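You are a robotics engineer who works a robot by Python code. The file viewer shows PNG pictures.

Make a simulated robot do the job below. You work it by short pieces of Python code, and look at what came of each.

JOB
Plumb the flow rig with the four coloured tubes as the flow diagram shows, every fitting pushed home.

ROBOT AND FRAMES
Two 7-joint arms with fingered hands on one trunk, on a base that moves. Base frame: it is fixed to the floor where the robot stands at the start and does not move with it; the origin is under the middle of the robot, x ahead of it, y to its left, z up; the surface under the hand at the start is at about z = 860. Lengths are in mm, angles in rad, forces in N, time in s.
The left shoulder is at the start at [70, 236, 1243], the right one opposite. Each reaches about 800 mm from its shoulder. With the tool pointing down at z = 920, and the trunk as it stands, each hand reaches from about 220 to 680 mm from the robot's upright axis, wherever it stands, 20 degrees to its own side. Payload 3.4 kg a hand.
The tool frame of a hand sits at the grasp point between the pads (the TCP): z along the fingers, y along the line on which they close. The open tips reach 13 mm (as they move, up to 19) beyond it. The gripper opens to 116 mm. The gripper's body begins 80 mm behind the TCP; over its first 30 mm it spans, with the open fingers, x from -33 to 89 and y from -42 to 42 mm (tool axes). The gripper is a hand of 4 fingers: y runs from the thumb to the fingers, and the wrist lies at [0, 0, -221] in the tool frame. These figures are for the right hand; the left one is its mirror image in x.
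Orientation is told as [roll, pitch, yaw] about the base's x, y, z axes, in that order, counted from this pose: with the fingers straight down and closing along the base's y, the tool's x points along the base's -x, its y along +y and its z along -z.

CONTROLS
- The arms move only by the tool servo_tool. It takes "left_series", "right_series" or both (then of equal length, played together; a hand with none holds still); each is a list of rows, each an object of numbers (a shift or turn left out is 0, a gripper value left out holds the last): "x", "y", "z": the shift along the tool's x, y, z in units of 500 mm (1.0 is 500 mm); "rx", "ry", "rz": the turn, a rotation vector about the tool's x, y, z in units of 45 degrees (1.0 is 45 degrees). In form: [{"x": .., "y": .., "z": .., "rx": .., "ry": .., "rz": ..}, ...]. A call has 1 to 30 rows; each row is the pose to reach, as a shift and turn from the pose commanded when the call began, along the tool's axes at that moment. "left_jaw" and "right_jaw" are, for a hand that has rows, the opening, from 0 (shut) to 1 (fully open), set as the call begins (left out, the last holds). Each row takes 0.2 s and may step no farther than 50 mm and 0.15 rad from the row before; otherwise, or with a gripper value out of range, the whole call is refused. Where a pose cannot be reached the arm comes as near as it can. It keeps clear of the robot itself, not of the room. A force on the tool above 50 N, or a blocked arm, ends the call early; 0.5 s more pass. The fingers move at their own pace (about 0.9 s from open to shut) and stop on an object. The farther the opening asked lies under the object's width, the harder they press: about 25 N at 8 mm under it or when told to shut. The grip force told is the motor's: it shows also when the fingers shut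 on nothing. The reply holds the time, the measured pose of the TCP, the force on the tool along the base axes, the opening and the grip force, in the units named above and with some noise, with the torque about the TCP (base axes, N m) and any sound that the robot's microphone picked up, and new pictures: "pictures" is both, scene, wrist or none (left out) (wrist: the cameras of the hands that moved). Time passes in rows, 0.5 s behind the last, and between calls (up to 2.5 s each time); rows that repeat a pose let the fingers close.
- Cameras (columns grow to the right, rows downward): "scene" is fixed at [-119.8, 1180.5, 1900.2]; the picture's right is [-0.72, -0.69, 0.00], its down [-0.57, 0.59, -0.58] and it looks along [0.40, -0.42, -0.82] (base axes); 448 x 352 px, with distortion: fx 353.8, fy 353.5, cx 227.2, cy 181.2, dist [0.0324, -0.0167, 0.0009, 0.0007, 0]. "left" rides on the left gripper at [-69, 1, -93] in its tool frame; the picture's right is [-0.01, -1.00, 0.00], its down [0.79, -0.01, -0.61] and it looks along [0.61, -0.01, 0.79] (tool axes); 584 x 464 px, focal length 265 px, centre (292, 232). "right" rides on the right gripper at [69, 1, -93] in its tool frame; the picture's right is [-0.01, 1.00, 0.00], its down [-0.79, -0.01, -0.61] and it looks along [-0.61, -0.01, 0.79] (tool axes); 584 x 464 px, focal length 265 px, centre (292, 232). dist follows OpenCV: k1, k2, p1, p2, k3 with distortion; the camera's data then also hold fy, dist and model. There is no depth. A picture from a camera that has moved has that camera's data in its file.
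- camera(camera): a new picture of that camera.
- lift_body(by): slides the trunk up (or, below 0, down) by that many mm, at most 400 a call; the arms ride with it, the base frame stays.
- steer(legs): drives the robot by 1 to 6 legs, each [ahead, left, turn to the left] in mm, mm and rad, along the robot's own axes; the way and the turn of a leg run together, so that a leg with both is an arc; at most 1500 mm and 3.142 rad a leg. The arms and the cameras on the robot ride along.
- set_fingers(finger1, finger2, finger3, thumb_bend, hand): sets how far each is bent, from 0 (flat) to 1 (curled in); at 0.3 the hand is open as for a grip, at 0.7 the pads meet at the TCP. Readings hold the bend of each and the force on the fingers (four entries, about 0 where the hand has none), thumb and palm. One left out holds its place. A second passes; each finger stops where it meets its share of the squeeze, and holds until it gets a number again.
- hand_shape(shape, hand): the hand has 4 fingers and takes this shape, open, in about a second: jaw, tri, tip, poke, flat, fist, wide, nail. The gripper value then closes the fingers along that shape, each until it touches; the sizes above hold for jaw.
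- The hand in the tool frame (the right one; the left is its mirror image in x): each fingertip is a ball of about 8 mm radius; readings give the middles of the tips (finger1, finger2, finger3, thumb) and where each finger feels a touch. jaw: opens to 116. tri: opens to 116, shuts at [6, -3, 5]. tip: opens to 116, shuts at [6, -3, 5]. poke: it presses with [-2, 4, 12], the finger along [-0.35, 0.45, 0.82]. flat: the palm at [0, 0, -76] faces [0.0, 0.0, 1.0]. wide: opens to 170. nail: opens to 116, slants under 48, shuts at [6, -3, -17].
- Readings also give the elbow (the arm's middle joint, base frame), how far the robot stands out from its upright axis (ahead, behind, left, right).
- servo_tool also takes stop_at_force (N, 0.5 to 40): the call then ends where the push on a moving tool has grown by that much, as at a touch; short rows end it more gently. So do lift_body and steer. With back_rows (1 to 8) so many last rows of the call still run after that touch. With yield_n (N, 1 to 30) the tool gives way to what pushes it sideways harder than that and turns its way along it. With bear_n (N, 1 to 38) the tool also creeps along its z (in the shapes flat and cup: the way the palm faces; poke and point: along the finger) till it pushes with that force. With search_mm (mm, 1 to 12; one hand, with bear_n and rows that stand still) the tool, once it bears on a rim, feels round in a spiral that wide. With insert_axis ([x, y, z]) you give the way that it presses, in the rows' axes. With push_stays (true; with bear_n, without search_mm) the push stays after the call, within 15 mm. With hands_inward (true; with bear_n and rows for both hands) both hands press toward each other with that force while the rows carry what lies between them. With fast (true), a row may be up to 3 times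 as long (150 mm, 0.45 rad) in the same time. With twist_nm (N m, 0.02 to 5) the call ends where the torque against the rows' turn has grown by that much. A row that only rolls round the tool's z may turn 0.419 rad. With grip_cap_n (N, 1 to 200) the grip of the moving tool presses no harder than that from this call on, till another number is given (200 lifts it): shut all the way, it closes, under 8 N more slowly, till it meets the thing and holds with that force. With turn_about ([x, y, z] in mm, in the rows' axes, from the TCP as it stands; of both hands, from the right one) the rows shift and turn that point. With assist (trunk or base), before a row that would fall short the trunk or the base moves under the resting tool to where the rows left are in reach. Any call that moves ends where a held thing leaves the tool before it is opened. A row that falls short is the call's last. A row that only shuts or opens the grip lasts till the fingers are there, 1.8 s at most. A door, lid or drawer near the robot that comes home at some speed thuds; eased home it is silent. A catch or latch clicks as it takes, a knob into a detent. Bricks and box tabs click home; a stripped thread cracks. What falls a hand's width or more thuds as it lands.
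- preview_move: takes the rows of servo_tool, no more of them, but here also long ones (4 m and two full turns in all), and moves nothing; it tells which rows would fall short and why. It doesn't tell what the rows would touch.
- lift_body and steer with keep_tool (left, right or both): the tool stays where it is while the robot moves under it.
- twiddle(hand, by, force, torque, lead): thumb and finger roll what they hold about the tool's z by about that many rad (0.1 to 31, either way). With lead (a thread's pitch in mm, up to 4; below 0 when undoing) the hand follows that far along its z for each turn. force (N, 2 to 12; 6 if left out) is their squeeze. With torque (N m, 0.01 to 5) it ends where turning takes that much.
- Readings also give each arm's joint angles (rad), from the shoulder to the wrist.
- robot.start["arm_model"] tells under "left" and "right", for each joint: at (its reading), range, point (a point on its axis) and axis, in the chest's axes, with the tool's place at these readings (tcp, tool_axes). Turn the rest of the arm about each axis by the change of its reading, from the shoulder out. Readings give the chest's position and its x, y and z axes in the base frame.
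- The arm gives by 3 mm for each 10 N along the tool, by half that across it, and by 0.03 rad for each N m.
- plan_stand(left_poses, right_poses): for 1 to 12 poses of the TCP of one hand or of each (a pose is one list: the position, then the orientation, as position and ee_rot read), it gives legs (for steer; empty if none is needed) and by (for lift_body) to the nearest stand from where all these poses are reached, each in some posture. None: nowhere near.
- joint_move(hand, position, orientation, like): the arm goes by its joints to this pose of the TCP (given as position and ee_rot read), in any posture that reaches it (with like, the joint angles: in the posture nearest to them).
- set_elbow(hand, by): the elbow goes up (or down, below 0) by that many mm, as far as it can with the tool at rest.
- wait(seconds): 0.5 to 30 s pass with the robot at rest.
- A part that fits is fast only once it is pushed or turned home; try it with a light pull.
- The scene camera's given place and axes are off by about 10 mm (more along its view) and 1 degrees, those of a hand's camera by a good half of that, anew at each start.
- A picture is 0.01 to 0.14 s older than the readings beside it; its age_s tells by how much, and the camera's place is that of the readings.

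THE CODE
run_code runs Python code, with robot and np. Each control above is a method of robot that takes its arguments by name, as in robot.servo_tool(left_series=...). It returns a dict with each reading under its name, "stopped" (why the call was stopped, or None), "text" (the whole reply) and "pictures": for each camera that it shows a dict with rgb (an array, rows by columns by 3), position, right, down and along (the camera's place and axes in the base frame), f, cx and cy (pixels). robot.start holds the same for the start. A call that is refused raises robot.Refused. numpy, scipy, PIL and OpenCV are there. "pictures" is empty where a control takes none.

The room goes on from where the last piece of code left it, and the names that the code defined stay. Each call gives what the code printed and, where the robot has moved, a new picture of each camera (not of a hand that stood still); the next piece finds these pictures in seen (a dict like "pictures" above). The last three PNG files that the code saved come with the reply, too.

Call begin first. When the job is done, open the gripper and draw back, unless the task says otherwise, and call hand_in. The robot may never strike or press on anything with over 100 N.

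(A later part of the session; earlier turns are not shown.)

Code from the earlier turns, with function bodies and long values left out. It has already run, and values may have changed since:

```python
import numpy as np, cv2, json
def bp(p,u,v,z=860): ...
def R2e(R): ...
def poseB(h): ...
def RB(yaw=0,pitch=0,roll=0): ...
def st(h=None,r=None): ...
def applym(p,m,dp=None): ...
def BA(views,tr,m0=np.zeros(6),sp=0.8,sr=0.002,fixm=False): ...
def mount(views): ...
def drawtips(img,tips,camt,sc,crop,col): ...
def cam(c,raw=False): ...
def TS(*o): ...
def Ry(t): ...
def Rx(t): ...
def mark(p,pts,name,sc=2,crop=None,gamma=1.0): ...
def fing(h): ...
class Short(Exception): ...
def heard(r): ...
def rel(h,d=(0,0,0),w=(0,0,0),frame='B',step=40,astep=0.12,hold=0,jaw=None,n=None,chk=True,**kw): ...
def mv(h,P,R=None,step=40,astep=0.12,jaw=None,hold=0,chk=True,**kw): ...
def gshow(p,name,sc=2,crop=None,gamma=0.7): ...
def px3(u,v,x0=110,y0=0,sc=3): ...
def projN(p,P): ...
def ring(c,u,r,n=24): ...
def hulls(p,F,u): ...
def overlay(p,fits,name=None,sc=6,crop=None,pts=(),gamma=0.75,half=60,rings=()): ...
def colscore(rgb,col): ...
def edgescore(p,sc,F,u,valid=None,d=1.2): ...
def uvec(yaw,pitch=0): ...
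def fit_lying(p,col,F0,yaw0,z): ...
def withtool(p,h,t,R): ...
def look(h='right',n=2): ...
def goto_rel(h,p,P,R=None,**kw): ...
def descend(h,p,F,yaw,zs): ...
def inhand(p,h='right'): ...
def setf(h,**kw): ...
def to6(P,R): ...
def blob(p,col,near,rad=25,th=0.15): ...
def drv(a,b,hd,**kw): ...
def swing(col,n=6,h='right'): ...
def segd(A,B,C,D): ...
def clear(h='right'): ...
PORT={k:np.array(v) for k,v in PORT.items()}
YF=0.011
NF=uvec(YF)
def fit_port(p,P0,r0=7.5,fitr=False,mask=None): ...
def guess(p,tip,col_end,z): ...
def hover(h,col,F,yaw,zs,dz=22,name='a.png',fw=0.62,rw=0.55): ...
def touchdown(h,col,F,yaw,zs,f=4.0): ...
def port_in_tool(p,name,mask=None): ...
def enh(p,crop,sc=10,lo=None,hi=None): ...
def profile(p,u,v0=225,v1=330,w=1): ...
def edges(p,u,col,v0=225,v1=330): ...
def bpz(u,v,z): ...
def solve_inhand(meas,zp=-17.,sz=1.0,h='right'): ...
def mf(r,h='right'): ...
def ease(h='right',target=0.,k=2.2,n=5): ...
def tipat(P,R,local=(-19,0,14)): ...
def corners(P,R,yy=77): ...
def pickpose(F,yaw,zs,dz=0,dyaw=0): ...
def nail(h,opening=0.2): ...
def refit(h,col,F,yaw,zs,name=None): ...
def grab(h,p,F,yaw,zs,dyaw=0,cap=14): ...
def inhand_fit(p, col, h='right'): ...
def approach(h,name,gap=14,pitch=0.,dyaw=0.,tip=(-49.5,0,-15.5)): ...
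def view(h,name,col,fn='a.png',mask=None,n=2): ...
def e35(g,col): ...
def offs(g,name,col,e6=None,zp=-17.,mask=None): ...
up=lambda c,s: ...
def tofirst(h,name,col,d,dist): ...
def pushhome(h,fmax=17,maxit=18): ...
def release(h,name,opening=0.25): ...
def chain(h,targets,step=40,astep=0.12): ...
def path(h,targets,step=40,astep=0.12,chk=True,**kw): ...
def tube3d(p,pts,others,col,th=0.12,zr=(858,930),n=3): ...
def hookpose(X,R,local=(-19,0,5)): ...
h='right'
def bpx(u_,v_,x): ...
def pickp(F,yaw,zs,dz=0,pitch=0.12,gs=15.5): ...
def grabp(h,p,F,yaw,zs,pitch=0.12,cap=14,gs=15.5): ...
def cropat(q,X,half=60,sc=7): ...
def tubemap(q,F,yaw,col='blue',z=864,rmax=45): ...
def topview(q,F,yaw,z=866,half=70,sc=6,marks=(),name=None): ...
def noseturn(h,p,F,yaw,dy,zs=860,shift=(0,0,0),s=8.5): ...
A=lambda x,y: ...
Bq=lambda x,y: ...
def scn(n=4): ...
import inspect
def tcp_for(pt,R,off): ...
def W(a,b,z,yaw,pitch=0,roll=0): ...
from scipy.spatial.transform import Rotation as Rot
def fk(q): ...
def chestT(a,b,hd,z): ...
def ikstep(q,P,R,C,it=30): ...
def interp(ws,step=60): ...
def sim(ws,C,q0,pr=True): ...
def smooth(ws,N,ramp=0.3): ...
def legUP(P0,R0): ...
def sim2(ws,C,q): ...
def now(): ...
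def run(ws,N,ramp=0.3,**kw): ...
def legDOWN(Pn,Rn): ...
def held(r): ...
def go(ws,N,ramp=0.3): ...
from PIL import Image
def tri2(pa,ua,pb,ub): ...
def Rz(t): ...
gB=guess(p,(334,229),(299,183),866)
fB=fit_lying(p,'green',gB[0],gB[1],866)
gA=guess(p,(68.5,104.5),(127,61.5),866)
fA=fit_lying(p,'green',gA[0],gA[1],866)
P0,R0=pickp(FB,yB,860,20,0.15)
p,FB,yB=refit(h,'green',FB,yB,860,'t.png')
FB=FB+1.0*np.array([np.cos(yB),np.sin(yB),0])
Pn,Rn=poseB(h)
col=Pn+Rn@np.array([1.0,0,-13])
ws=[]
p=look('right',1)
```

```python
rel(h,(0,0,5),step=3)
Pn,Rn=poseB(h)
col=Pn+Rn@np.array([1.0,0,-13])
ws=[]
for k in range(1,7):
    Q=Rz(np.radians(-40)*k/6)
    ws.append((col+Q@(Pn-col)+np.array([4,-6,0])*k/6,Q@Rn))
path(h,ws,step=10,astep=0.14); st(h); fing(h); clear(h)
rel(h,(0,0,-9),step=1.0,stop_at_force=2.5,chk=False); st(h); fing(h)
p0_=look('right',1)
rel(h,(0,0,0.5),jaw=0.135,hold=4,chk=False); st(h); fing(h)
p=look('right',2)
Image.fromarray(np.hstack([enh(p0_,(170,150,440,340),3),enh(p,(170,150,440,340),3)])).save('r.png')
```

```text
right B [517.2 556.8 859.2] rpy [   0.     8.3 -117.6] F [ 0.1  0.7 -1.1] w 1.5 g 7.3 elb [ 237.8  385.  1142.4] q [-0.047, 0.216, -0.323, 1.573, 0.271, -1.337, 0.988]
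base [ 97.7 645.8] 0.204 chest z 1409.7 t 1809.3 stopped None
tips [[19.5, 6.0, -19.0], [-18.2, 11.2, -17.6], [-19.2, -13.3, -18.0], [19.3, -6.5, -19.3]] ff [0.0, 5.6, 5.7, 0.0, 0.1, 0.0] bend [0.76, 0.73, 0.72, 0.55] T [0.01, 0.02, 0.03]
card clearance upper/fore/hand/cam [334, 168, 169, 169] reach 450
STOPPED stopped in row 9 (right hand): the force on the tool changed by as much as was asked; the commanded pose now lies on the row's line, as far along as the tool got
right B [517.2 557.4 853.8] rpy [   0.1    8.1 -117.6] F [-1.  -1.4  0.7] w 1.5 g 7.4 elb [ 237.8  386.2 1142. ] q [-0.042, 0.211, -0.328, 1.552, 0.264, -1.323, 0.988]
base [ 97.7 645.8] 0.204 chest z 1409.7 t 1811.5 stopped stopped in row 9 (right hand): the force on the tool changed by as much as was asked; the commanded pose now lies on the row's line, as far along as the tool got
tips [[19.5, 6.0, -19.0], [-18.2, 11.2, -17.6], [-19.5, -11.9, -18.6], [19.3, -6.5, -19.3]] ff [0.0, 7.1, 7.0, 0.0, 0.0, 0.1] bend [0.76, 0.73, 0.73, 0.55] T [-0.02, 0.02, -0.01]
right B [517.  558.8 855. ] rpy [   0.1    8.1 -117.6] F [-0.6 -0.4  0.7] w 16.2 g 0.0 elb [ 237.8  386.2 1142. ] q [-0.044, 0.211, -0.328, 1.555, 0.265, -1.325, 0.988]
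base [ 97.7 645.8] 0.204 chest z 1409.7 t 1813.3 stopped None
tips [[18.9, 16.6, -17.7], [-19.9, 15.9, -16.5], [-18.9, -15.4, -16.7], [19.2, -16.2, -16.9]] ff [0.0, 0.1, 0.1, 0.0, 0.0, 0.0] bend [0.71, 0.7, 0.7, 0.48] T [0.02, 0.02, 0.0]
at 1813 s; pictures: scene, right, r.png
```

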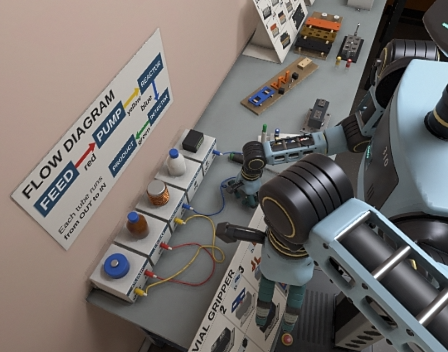

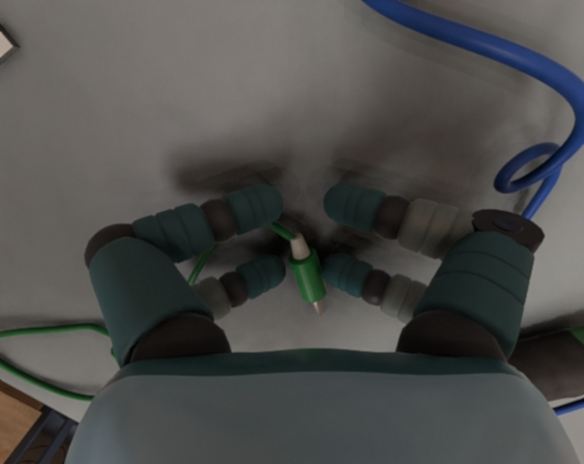

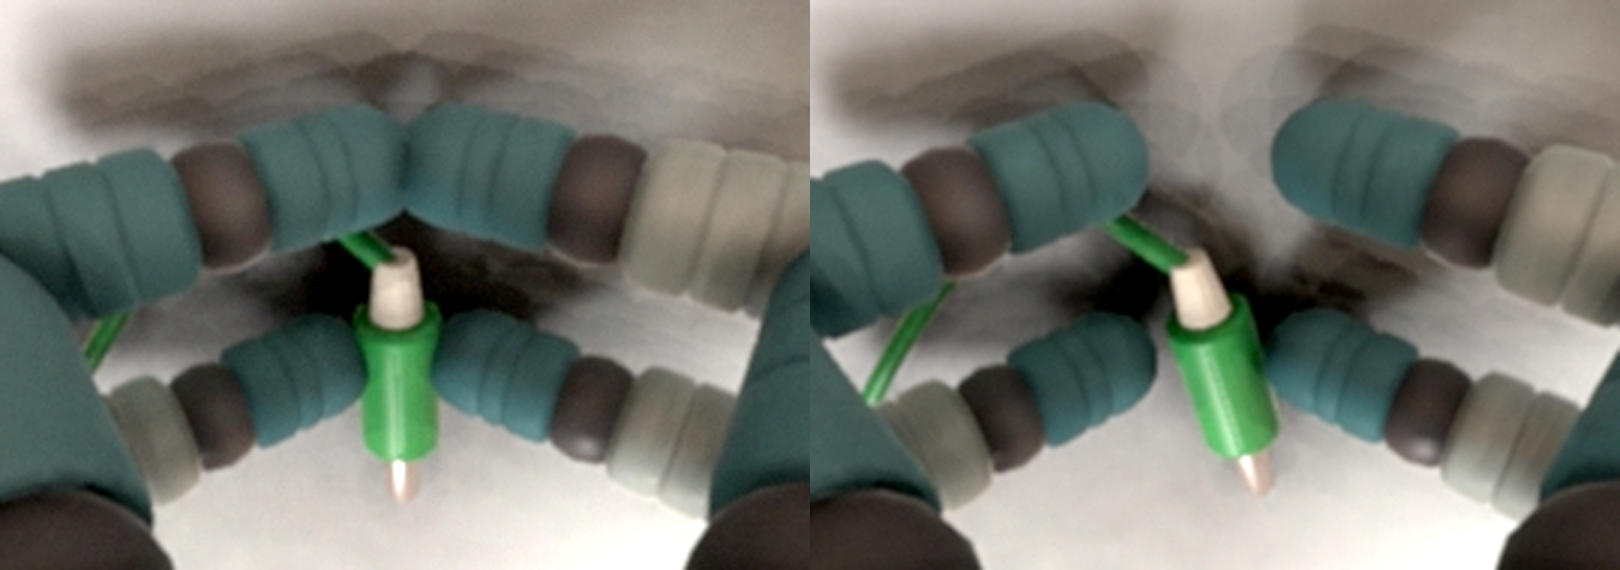

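```python
rel(h,(0,0,1.2),step=2)
Pn,Rn=poseB(h)
col=Pn+Rn@np.array([-6.0,0,-13])
ws=[]
for k in range(1,15):
    Q=Rz(np.radians(105)*k/14)
    ws.append((col+Q@(Pn-col)+np.array([8,0,0])*k/14,Q@Rn))
path(h,ws,step=10,astep=0.14); st(h); fing(h); clear(h)
rel(h,(0,0,0),jaw=0.19,hold=3,chk=False)
rel(h,(0,0,19),step=5); st(h)
p=look('right',2); gshow(p,'r.png',sc=2)
```

```text
right B [513.3 552.4 855.6] rpy [  0.3   8.1 -12.8] F [ 0.1 -0.7  0.4] w 16.3 g 0.0 elb [ 324.5  350.1 1171.5] q [0.295, 0.452, -0.77, 1.384, 0.667, -1.4, -0.586]
base [ 97.7 645.8] 0.204 chest z 1409.7 t 1817.1 stopped None
tips [[18.9, 16.6, -17.7], [-19.9, 15.9, -16.5], [-18.9, -15.4, -16.7], [19.2, -16.2, -16.9]] ff [0.0, 0.0, 0.1, 0.0, 0.0, 0.0] bend [0.71, 0.7, 0.7, 0.48] T [-0.01, 0.01, -0.02]
card clearance upper/fore/hand/cam [333, 181, 184, 177] reach 482
right B [512.4 552.1 875. ] rpy [  0.3   8.  -12.9] F [ 0.6 -0.3  0.7] w 22.1 g 0.0 elb [ 325.4  340.7 1174.1] q [0.291, 0.478, -0.757, 1.461, 0.679, -1.452, -0.562]
base [ 97.7 645.8] 0.204 chest z 1409.7 t 1819.7 stopped None
at 1820 s; pictures: scene, right, r.png
```

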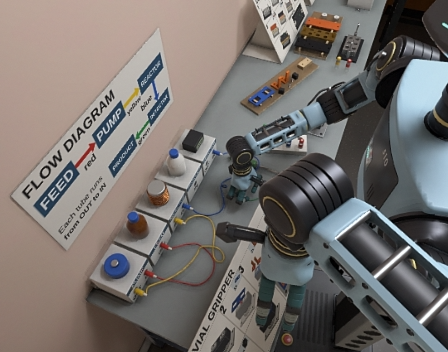

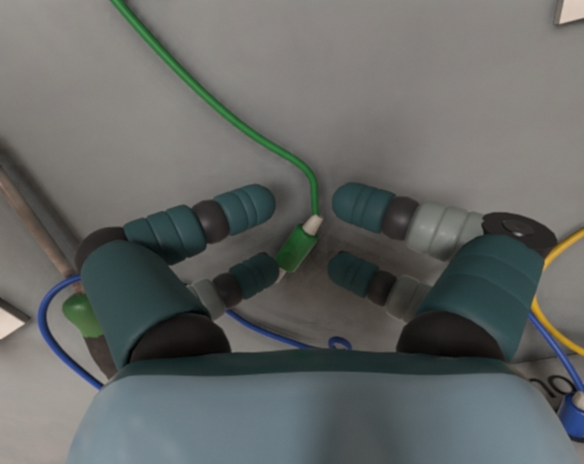

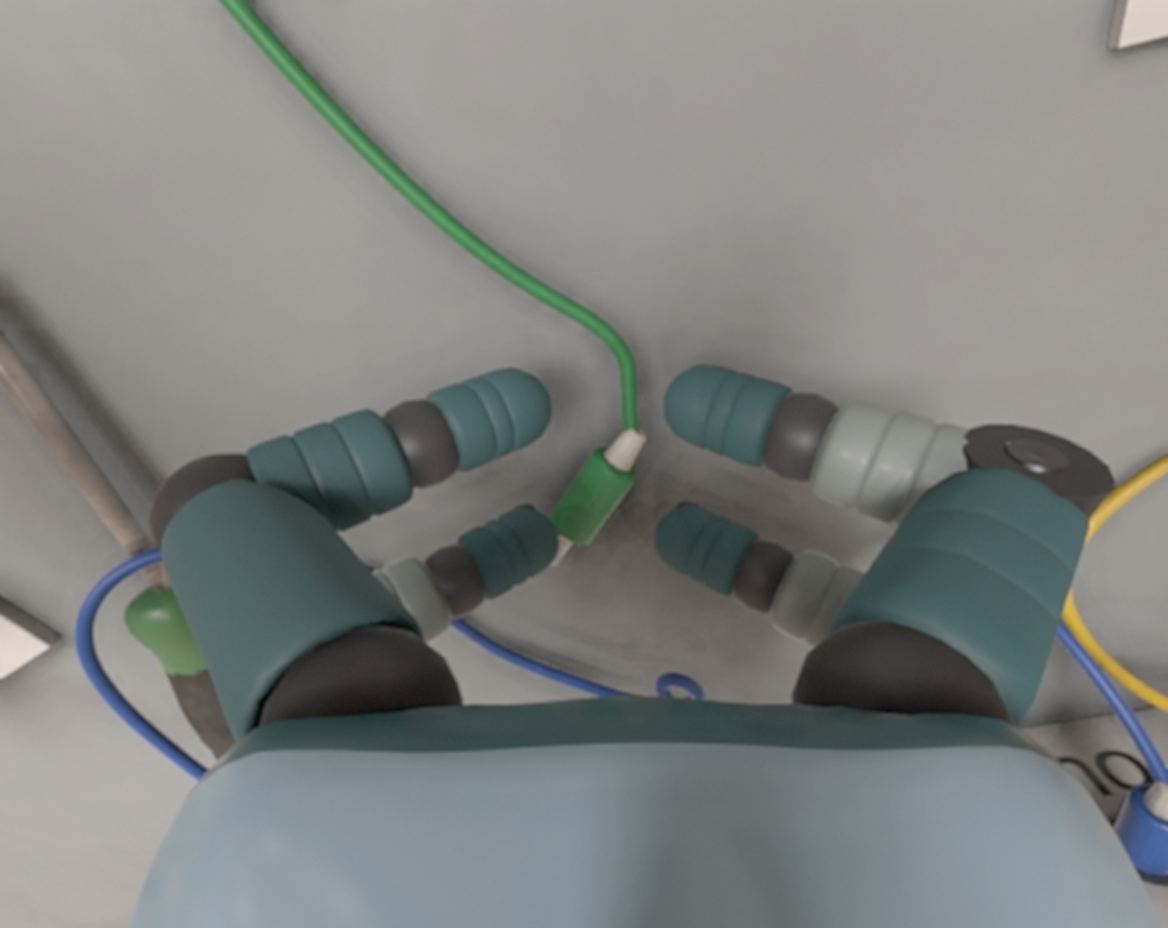

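```python
gB=guess(p,(277,284),(318,217),866); fB=fit_lying(p,'green',gB[0],gB[1],866); print(gB,fB,np.degrees(fB[1]))
FB,yB=fB
P0,R0=pickp(FB,yB,860,24,0.15)
mv(h,P0,R0,step=8); st(h)
p,FB,yB=refit(h,'green',FB,yB,860,'t.png')
gshow(p,'r.png',sc=2)
Rp=RB(YF,0.15,0); Pp=PORT['detout']-10*NF-Rp@np.array([-49.2,0,-18.6]); print(Pp)
chain(h,[(Pp+[-20,0,30],Rp),(Pp,Rp),(Pp+[26,0,0],RB(YF,0,0))],step=30)
```

```text
(array([545.3, 535.9, 866. ]), np.float64(-0.7147112761931074)) (array([542.1, 535.8, 866. ]), np.float64(-0.7832734548915867)) -44.87826316991858
right B [517.2 561.7 879.8] rpy [ -0.3   8.6 -44.7] F [-0.3 -1.2  0.4] w 22.1 g 0.1 elb [ 305.5  350.7 1165.7] q [0.209, 0.422, -0.62, 1.492, 0.621, -1.45, -0.087]
base [ 97.7 645.8] 0.204 chest z 1409.7 t 1821.1 stopped None
fit [542.4 536.  867. ] -44.2 in tool [-37.6  -0.1   7.6]
[621.2 500.3 893. ]
11 every row is in reach
at 1821 s; pictures: scene, right, t.png, r.png
```

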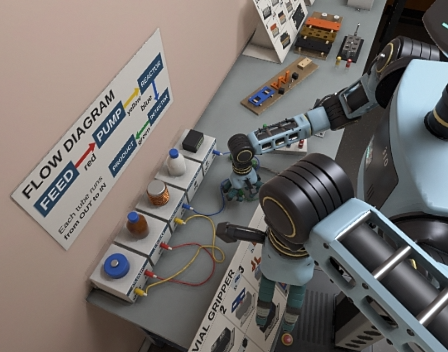

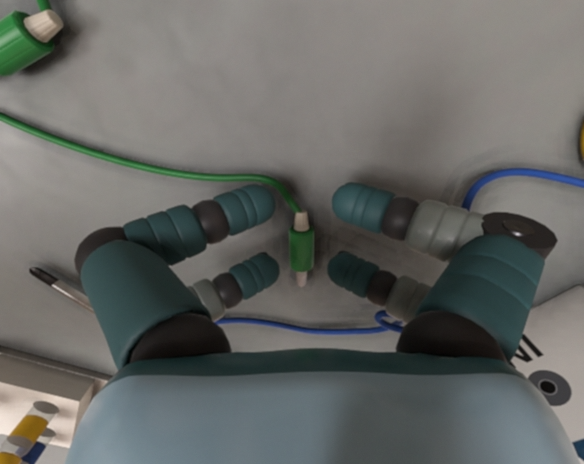

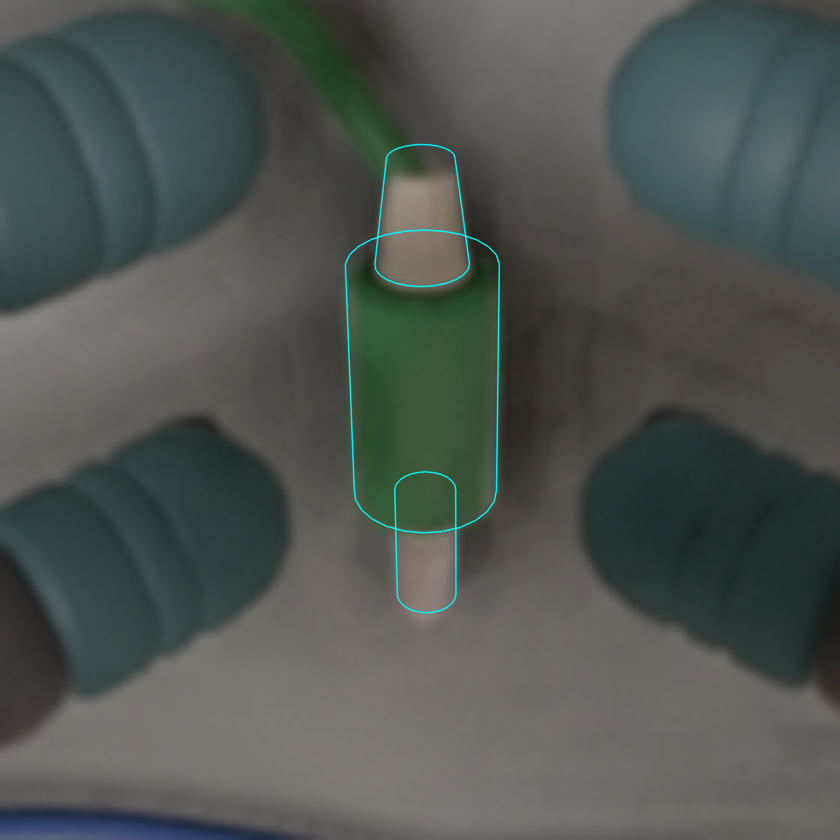

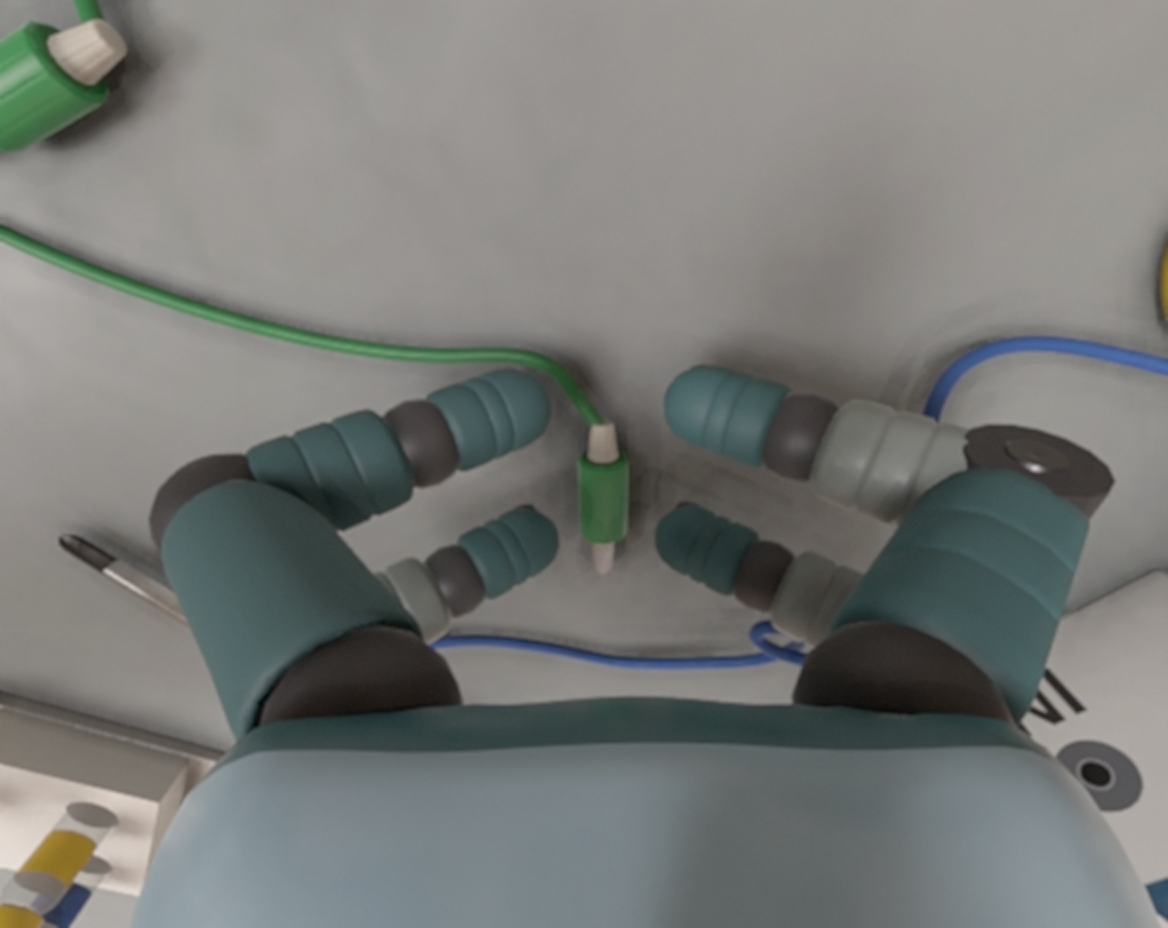

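```python
FB2=FB+0.7*np.array([np.cos(yB),np.sin(yB),0])
out=grabp(h,p,FB2,yB,860,pitch=0.15,cap=14)
Pn,Rn=poseB(h)
path(h,[(Pn+[0,0,35],Rn),(np.array([560,530,925.]),RB(np.radians(-18),0.15,0)),(np.array([610,501,922.]),Rp)],step=20,astep=0.12)
approach(h,'detout',gap=10,pitch=0.15,tip=(-49.2,0,-18.6))
g=view(h,'detout','green')
o=offs(g,'detout','green',mask=up)
```

```text
STOPPED stopped in row 12 (right hand): the force on the tool changed by as much as was asked; the commanded pose now lies on the row's line, as far along as the tool got
right B [517.6 563.6 855.5] rpy [  0.3   8.4 -44.3] F [ 0.4 -0.4  2.8] w 22.1 g 0.1 elb [ 310.8  359.5 1162.7] q [0.211, 0.394, -0.635, 1.401, 0.6, -1.374, -0.117]
base [ 97.7 645.8] 0.204 chest z 1409.7 t 1825.3 stopped stopped in row 12 (right hand): the force on the tool changed by as much as was asked; the commanded pose now lies on the row's line, as far along as the tool got
tips [[19.1, 18.4, -18.0], [-19.9, 18.3, -17.8], [-19.1, -19.4, -17.5], [19.3, -19.2, -18.0]] ff [0.0, 1.0, 1.1, 0.1, 0.0, 0.1] bend [0.68, 0.68, 0.67, 0.48] T [-0.01, 0.0, -0.03]
touch err 0.5
tips [[19.0, 6.7, -17.7], [-19.3, 12.3, -18.1], [-19.6, -13.3, -17.9], [19.3, -6.7, -17.9]] ff [0.0, 6.3, 5.9, 0.0, 0.0, 0.1] bend [0.76, 0.73, 0.72, 0.55] T [-0.03, -0.06, -0.01]
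tips [[19.5, 5.9, -19.7], [-19.3, 10.4, -17.5], [-19.6, -12.3, -19.2], [19.4, -5.3, -19.3]] ff [0.0, 12.7, 12.7, 0.0, 0.0, 0.1] bend [0.77, 0.73, 0.73, 0.55] T [-0.01, -0.03, 0.0]
tips [[19.5, 5.9, -19.7], [-19.3, 10.4, -17.5], [-18.7, -12.8, -18.2], [19.4, -5.3, -19.3]] ff [0.0, 11.5, 11.5, 0.1, 0.0, 0.1] bend [0.77, 0.73, 0.73, 0.55] T [-0.02, 0.01, 0.0]
[None, [-19.2, 6.3, -17.4], [-19.1, -7.1, -16.8], None]
right B [619.2 502.  892.8] rpy [-0.1  8.7  0.5] F [ 0.  -0.5 -0.3] w 1.3 g 14.2 elb [ 395.5  370.4 1206.9] q [0.597, 0.421, -0.752, 1.012, 0.784, -1.45, -1.061]
base [ 97.7 645.8] 0.204 chest z 1411.1 t 1835.2 stopped None
card clearance upper/fore/hand/cam [308, 256, 287, 257] reach 536
tips [[19.5, 5.9, -19.7], [-19.3, 10.4, -17.5], [-18.7, -12.8, -18.2], [19.4, -5.3, -19.3]] ff [0.1, 11.3, 11.3, 0.1, 0.0, 0.1] bend [0.77, 0.73, 0.73, 0.55] T [-0.01, -0.02, 0.02]
port [682.6 501.  904.6] tool [-60.3  -0.9 -20.9] 0.53 px [302.  330.1]
col [(235.9, -0.03), (259.2, 0.1), (303.2, -0.05)] lum [(236.2, 0.27), (258.6, -0.34), (303.4, 0.17), (317.8, -0.23), (323.2, 0.12)]
Traceback (most recent call last):
  File "code85", line 7, in offs
    e3,e5=e35(g,col); ms=dict(e3=e3,e5=e5)
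          ~~~^^^^^^^
  File "code85", line 3, in e35
    e=edges(g,303.3,col,235,325); c=[(float(a),b) for a,b in e['col']]
  File "code66", line 5, in edges
    vs,pr=profile(p,u,v0,v1); out={}
          ~~~~~~~^^^^^^^^^^^
  File "code65", line 3, in profile
    im=p['rgb'].astype(np.float32); vs=np.arange(v0,v1,0.1)
       ~^^^^^^^
TypeError: tuple indices must be integers or slices, not str
at 1835 s; pictures: scene, right, a.png
```

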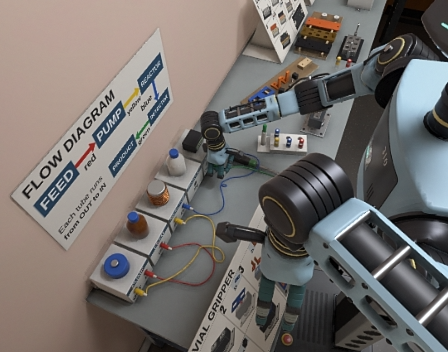

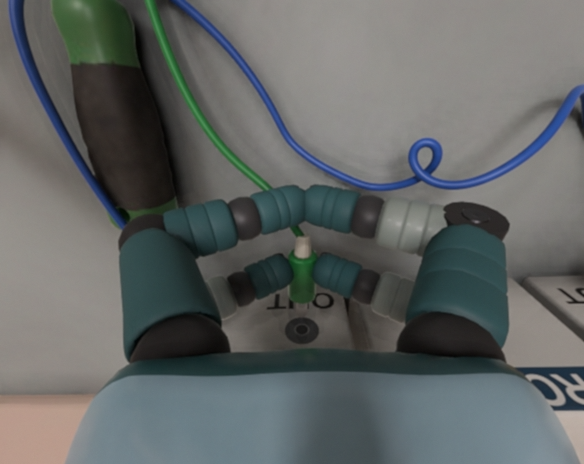

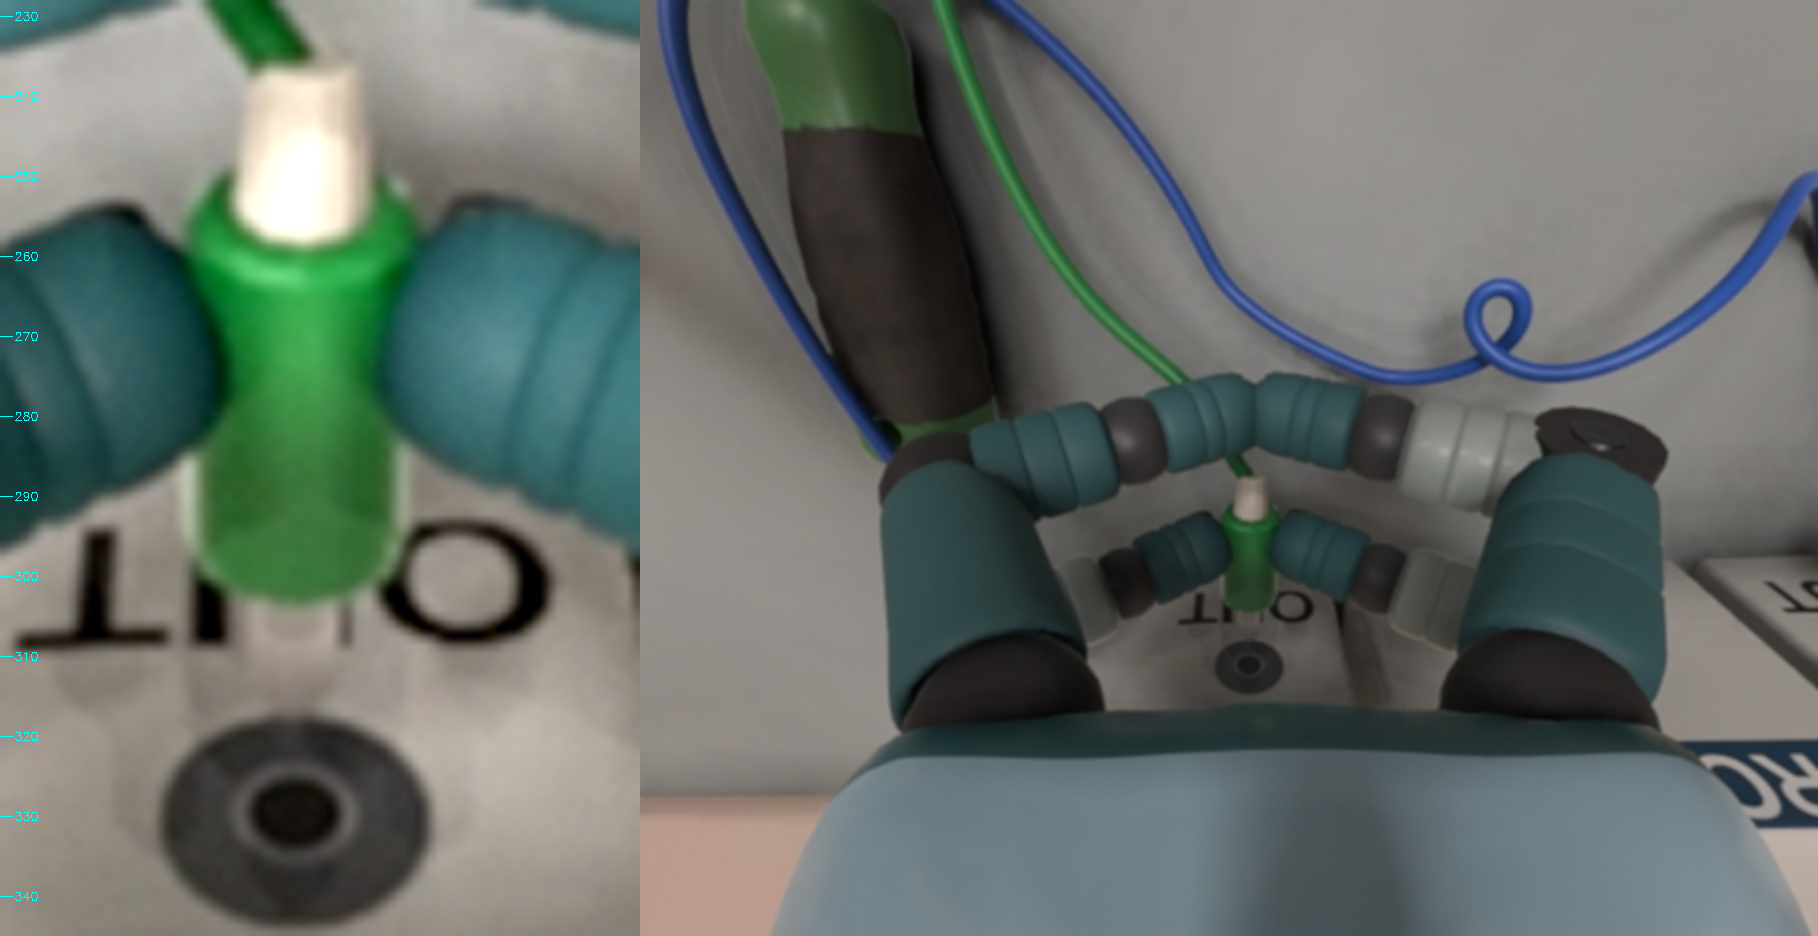

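```python
print([type(x) for x in g])
o=offs(g[0],'detout','green',mask=up); print(o)
o=offs(g[0],'detout','green',e6=317.0,mask=up); print(o)
```

```text
[<class 'dict'>, <class 'numpy.ndarray'>]
F [-31.4   0.  -19. ] pitch 8.9 tip [-45.3   0.  -21.1] res [ 0. -0.  0.]
{'e3': 259.2, 'e5': 303.2} port-tip (a,b,z) [13.9 -0.9 -2.3] world pitch 0.2 ring score 0.52
(array([13.9, -0.9, -2.3]), np.float64(0.0037729418027241247))
F [-30.4   0.  -19.4] pitch 7.0 tip [-44.3   0.  -21.1] res [ 0.7 -1.4  1.4 -0.9]
{'e3': 259.2, 'e5': 303.2, 'e6': 317.0} port-tip (a,b,z) [14.8 -0.9 -2.4] world pitch -1.7 ring score 0.52
(array([14.8, -0.9, -2.4]), np.float64(-0.02984277549130839))
at 1835 s; pictures: none, as the robot has not moved
```

```python
o=tofirst(h,'detout','green',(0,-0.9,1.0),8.5)
fing(h)
```

```text
right B [631.8 501.  894.8] rpy [-0.1  8.6  0.5] F [-0.6  0.9 -0.4] w 1.3 g 13.8 elb [ 399.9  376.4 1214.4] q [0.641, 0.393, -0.752, 0.93, 0.784, -1.438, -1.098]
base [ 97.7 645.8] 0.204 chest z 1411.1 t 1839.5 stopped None
advance [11.1 -1.5  1.3]
F [-31.6   0.  -19.3] pitch 10.3 tip [-45.4   0.  -21.8] res [ 0.  0. -0.]
{'e3': 259.1, 'e5': 303.7} port-tip (a,b,z) [ 2.7  0.3 -4.4] world pitch 1.7 ring score 0.63
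tips [[19.5, 5.9, -19.7], [-19.3, 10.4, -17.5], [-18.7, -12.8, -18.2], [19.4, -5.3, -19.3]] ff [0.0, 11.3, 11.3, 0.0, 0.1, 0.1] bend [0.77, 0.73, 0.73, 0.55] T [0.01, 0.01, 0.0]
at 1840 s; pictures: scene, right, a.png
```

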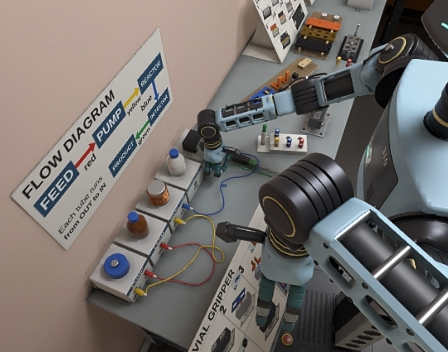

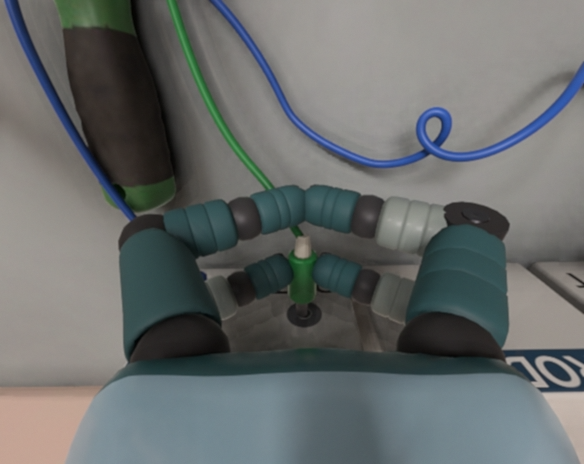

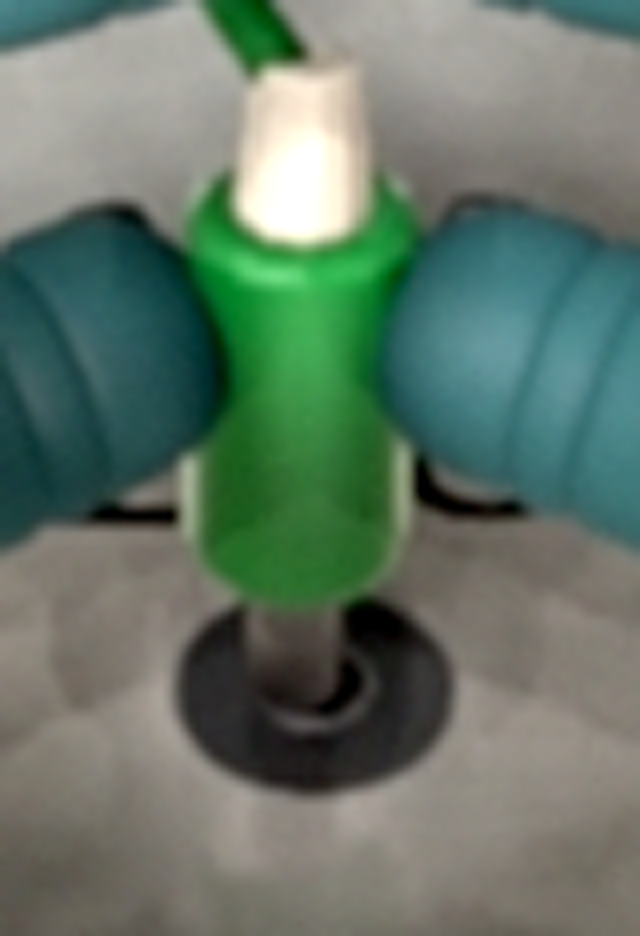

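```python
rel(h,(0,1.2,-0.9),n=1,hold=1,chk=False)
r=rel(h,NF*5.5,step=1.1,stop_at_force=4,hold=2,chk=False); st(h); fing(h)
g1=look('right',1); o=offs(g1,'detout','green',mask=up)
Image.fromarray(enh(g1,(265,228,345,345),8)).save('a.png')
```

```text
STOPPED stopped in row 7 (right hand): the force on the tool changed by as much as was asked; the commanded pose now lies on the row's line, as far along as the tool got
right B [636.7 501.6 892.3] rpy [-0.1  8.5  0.5] F [-1.   0.4 -0.3] w 1.3 g 13.8 elb [ 408.6  383.8 1216. ] q [0.661, 0.37, -0.756, 0.88, 0.78, -1.424, -1.114]
base [ 97.7 645.8] 0.204 chest z 1410.9 t 1842.4 stopped stopped in row 7 (right hand): the force on the tool changed by as much as was asked; the commanded pose now lies on the row's line, as far along as the tool got
tips [[19.5, 5.9, -19.7], [-19.3, 10.4, -17.5], [-18.7, -12.8, -18.2], [19.4, -5.3, -19.3]] ff [0.0, 11.3, 11.5, 0.0, 0.0, 0.1] bend [0.77, 0.73, 0.73, 0.55] T [0.02, -0.02, -0.03]
F [-31.7   0.  -19.8] pitch 12.7 tip [-45.3   0.  -22.9] res [-0.  0. -0.]
{'e3': 258.6, 'e5': 304.3} port-tip (a,b,z) [-3.1 -1.5 -2.8] world pitch 4.1 ring score 0.59
at 1842 s; pictures: scene, right, a.png
```

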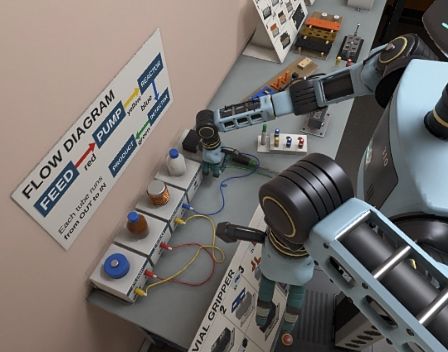

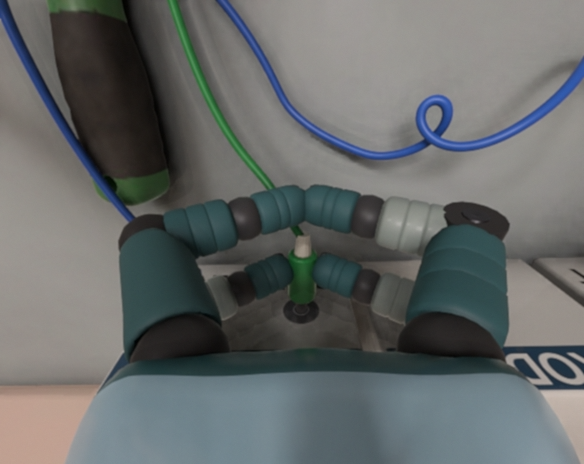

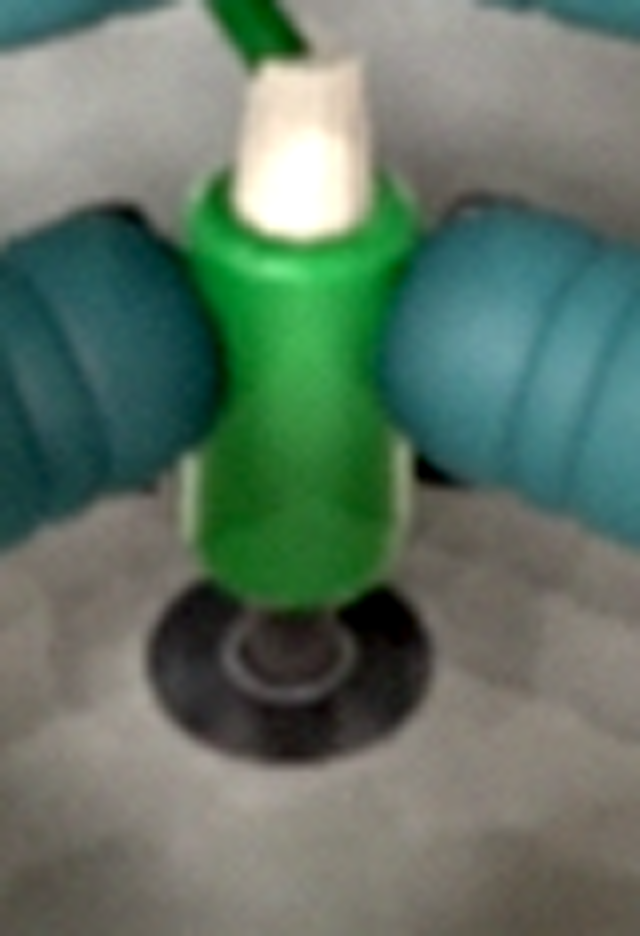

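```python
Pn,Rn=poseB(h)
piv=Pn+Rn@np.array([-19,0,-17.0]); ax=Rn[:,1]
ws=[]
for k in range(1,7):
    Q=Rot.from_rotvec(-ax*0.18*k/6).as_matrix()
    ws.append((piv+Q@(Pn-piv)+np.array([1.2,-0.4,1.0])*k/6,Q@Rn))
print(R2e(ws[-1][1]) if 'R2e' in globals() else '')
path(h,ws+[ws[-1]],step=5,astep=0.05); st(h); fing(h)
g1=look('right',1); o=offs(g1,'detout','green',mask=up)
Image.fromarray(enh(g1,(265,228,345,345),8)).save('a.png')
```

```text
[-0. -0.  0.]
right B [640.7 502.  889.4] rpy [-0.2 -1.7  0.3] F [-5.4  0.6 -1.4] w 0.6 g 14.2 elb [ 382.   356.1 1202.2] q [0.536, 0.466, -0.761, 1.129, 0.688, -1.309, -0.986]
base [ 97.7 645.8] 0.204 chest z 1411.6 t 1844.0 stopped None
tips [[19.5, 5.9, -19.7], [-19.2, 10.9, -18.7], [-18.7, -12.8, -18.2], [19.4, -5.3, -19.3]] ff [0.0, 11.5, 11.5, 0.0, 0.0, 0.0] bend [0.77, 0.73, 0.73, 0.55] T [-0.02, -0.0, -0.04]
F [-29.7   0.  -16.8] pitch -1.1 tip [-43.7   0.  -16.5] res [0. 0. 0.]
{'e3': 260.2, 'e5': 299.0} port-tip (a,b,z) [-1.6 -1.  -2.3] world pitch 0.6 ring score 0.48
at 1844 s; pictures: scene, right, a.png
```

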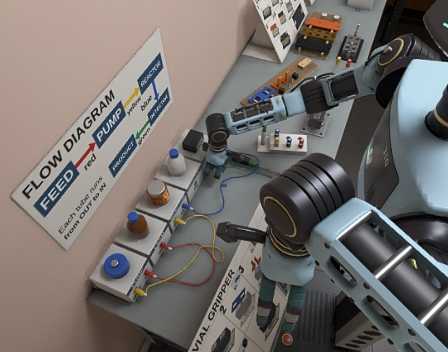

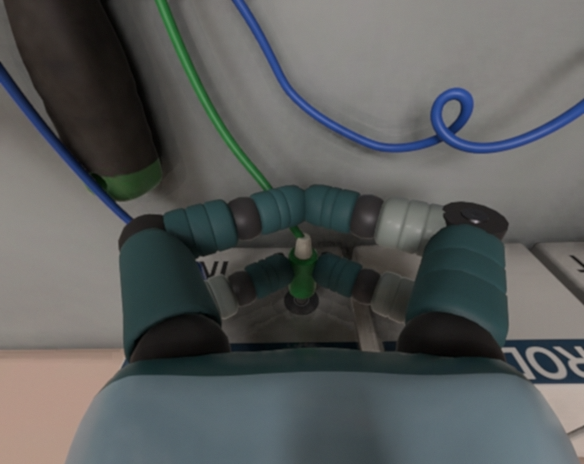

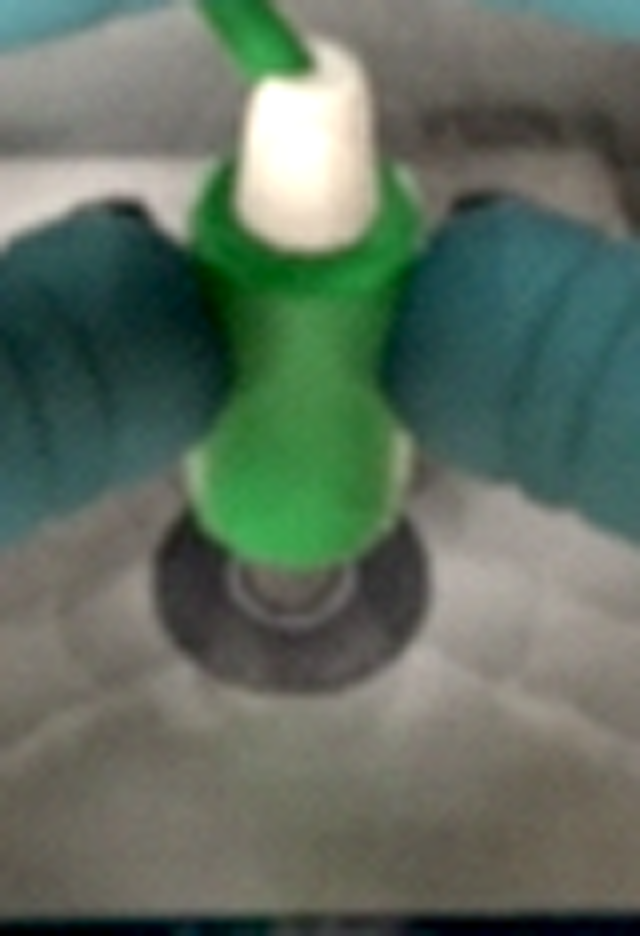

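```python
ok=pushhome(h); print(ok); st(h); fing(h)
g1=look('right',1)
Image.fromarray(enh(g1,(265,228,345,345),8)).save('a.png')
```

```text
0 [ 1.1 -0.2 -0.5] [-3.4  0.1 -1.5] [11.8, 11.5]
1 [ 1.4 -0.8  0. ] [-4.2  0.4 -1.2] [11.6, 11.5]
2 [ 2.8 -0.8  0.4] [-6.1  0.4 -1.3] [18.3, 18.2]
3 [ 2.1 -1.2  0.3] [-8.3  0.2 -0.8] [18.5, 18.1]
4 [ 3.4 -1.1 -0.9] [-9.9  0.2 -0.8] [18.4, 18.5]
5 [ 4.9 -0.2  0.1] [-12.   -0.2  -1. ] [18.5, 18.4]
>> heard: snap
6 [ 8.4 -1.   0.6] [-10.6   0.4  -1.1] [18.6, 18.0]
7 [ 8.9 -1.   0.7] [-10.7   0.1  -1.2] [18.9, 18.3]
8 [ 9.  -0.9  0.6] [-13.5   0.1  -1.2] [18.7, 18.6]
9 [ 9.3 -0.9  0.5] [-16.  -0.  -1.] [18.7, 19.1]
True
right B [650.  501.1 889.9] rpy [-0.3 -1.9  0.3] F [-16.3   0.   -0.3] w 0.0 g 21.8 elb [ 389.2  365.8 1204.2] q [0.576, 0.436, -0.763, 1.049, 0.689, -1.293, -1.021]
base [ 97.7 645.8] 0.204 chest z 1410.2 t 1855.9 stopped None
tips [[19.5, 4.8, -18.6], [-18.5, 10.9, -17.3], [-18.8, -10.9, -17.5], [19.4, -5.3, -19.3]] ff [0.0, 18.7, 19.1, 0.0, 0.0, 0.0] bend [0.77, 0.73, 0.73, 0.56] T [0.01, -0.22, 0.02]
at 1856 s; pictures: scene, right, a.png
```

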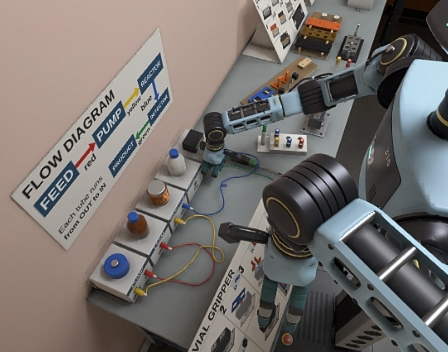

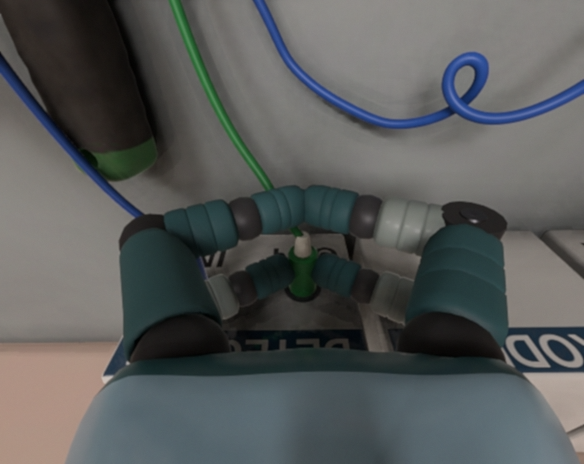

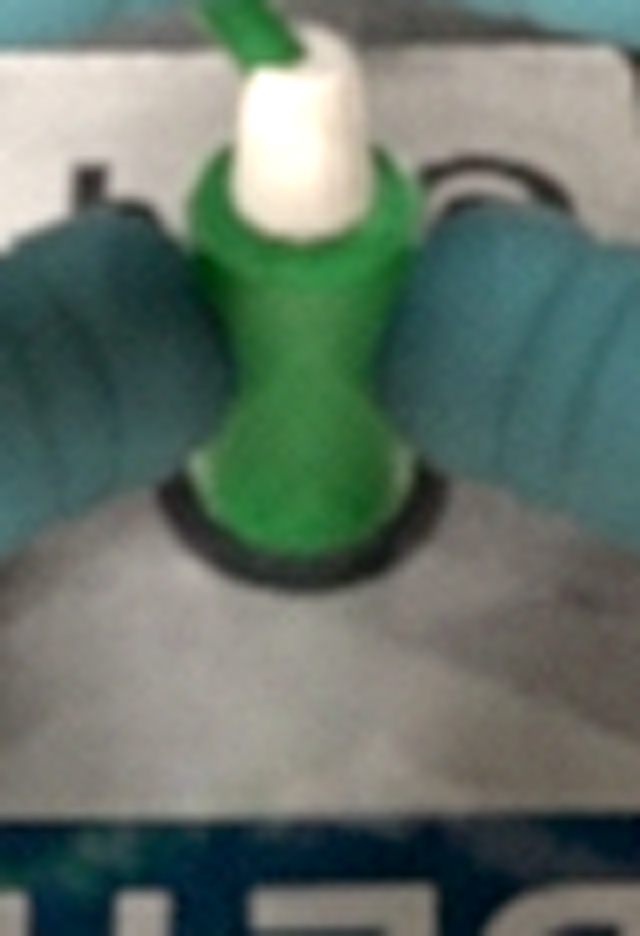

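```python
release(h,'detout',opening=0.2)
rel(h,(-30,0,45),step=15); st(h)
mv(h,np.array([500,520,1010.]),RB(0,0,0),step=30,jaw=0.7); st(h); clear(h)
p=look('right',2); gshow(p,'r.png',sc=2)
```

```text
ease [649.4 501.2 889.9] [-8.6 -1.1 -0.7]
  ease [648.1 500.1 889.2] [-0.3  0.1 -1.2]
  ease [648.1 500.1 888.9] [0.4 0.5 0.8]
  ease [647.3 499.9 889.8] [ 4.6 -0.1  0.7]
  ease [647.2 499.9 889.8] [5.2 0.1 0.5]
  ease [647.5 499.9 889.9] [ 1.6  0.3 -0.5]
  ease [648.9 500.5 889.6] [-4.7 -0.   0.9]
right B [640.9 500.6 913.7] rpy [-0.2 -1.9  0.4] F [ 0.6 -0.1  0.1] w 22.9 g 0.1 elb [ 378.2  345.3 1206.1] q [0.534, 0.508, -0.742, 1.232, 0.702, -1.382, -0.958]
base [ 97.7 645.8] 0.204 chest z 1411.2 t 1870.8 stopped None
right B [611.6 500.6 959.9] rpy [-0.2 -1.9  0.3] F [ 0.5 -0.5 -0.1] w 22.9 g 0.1 elb [ 360.4  313.5 1212.1] q [0.459, 0.623, -0.705, 1.532, 0.731, -1.518, -0.846]
base [ 97.7 645.8] 0.204 chest z 1411.2 t 1872.1 stopped None
right B [ 502.8  520.2 1011.8] rpy [0.1 0.2 0.3] F [-0.3 -1.   0.8] w 82.2 g 0.0 elb [ 326.7  273.5 1215.9] q [0.26, 0.768, -0.67, 2.051, 0.768, -1.7, -0.565]
base [ 97.7 645.8] 0.204 chest z 1410.1 t 1873.6 stopped None
card clearance upper/fore/hand/cam [394, 202, 171, 149] reach 350
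at 1874 s; pictures: scene, right, left, a.png, r.png
```

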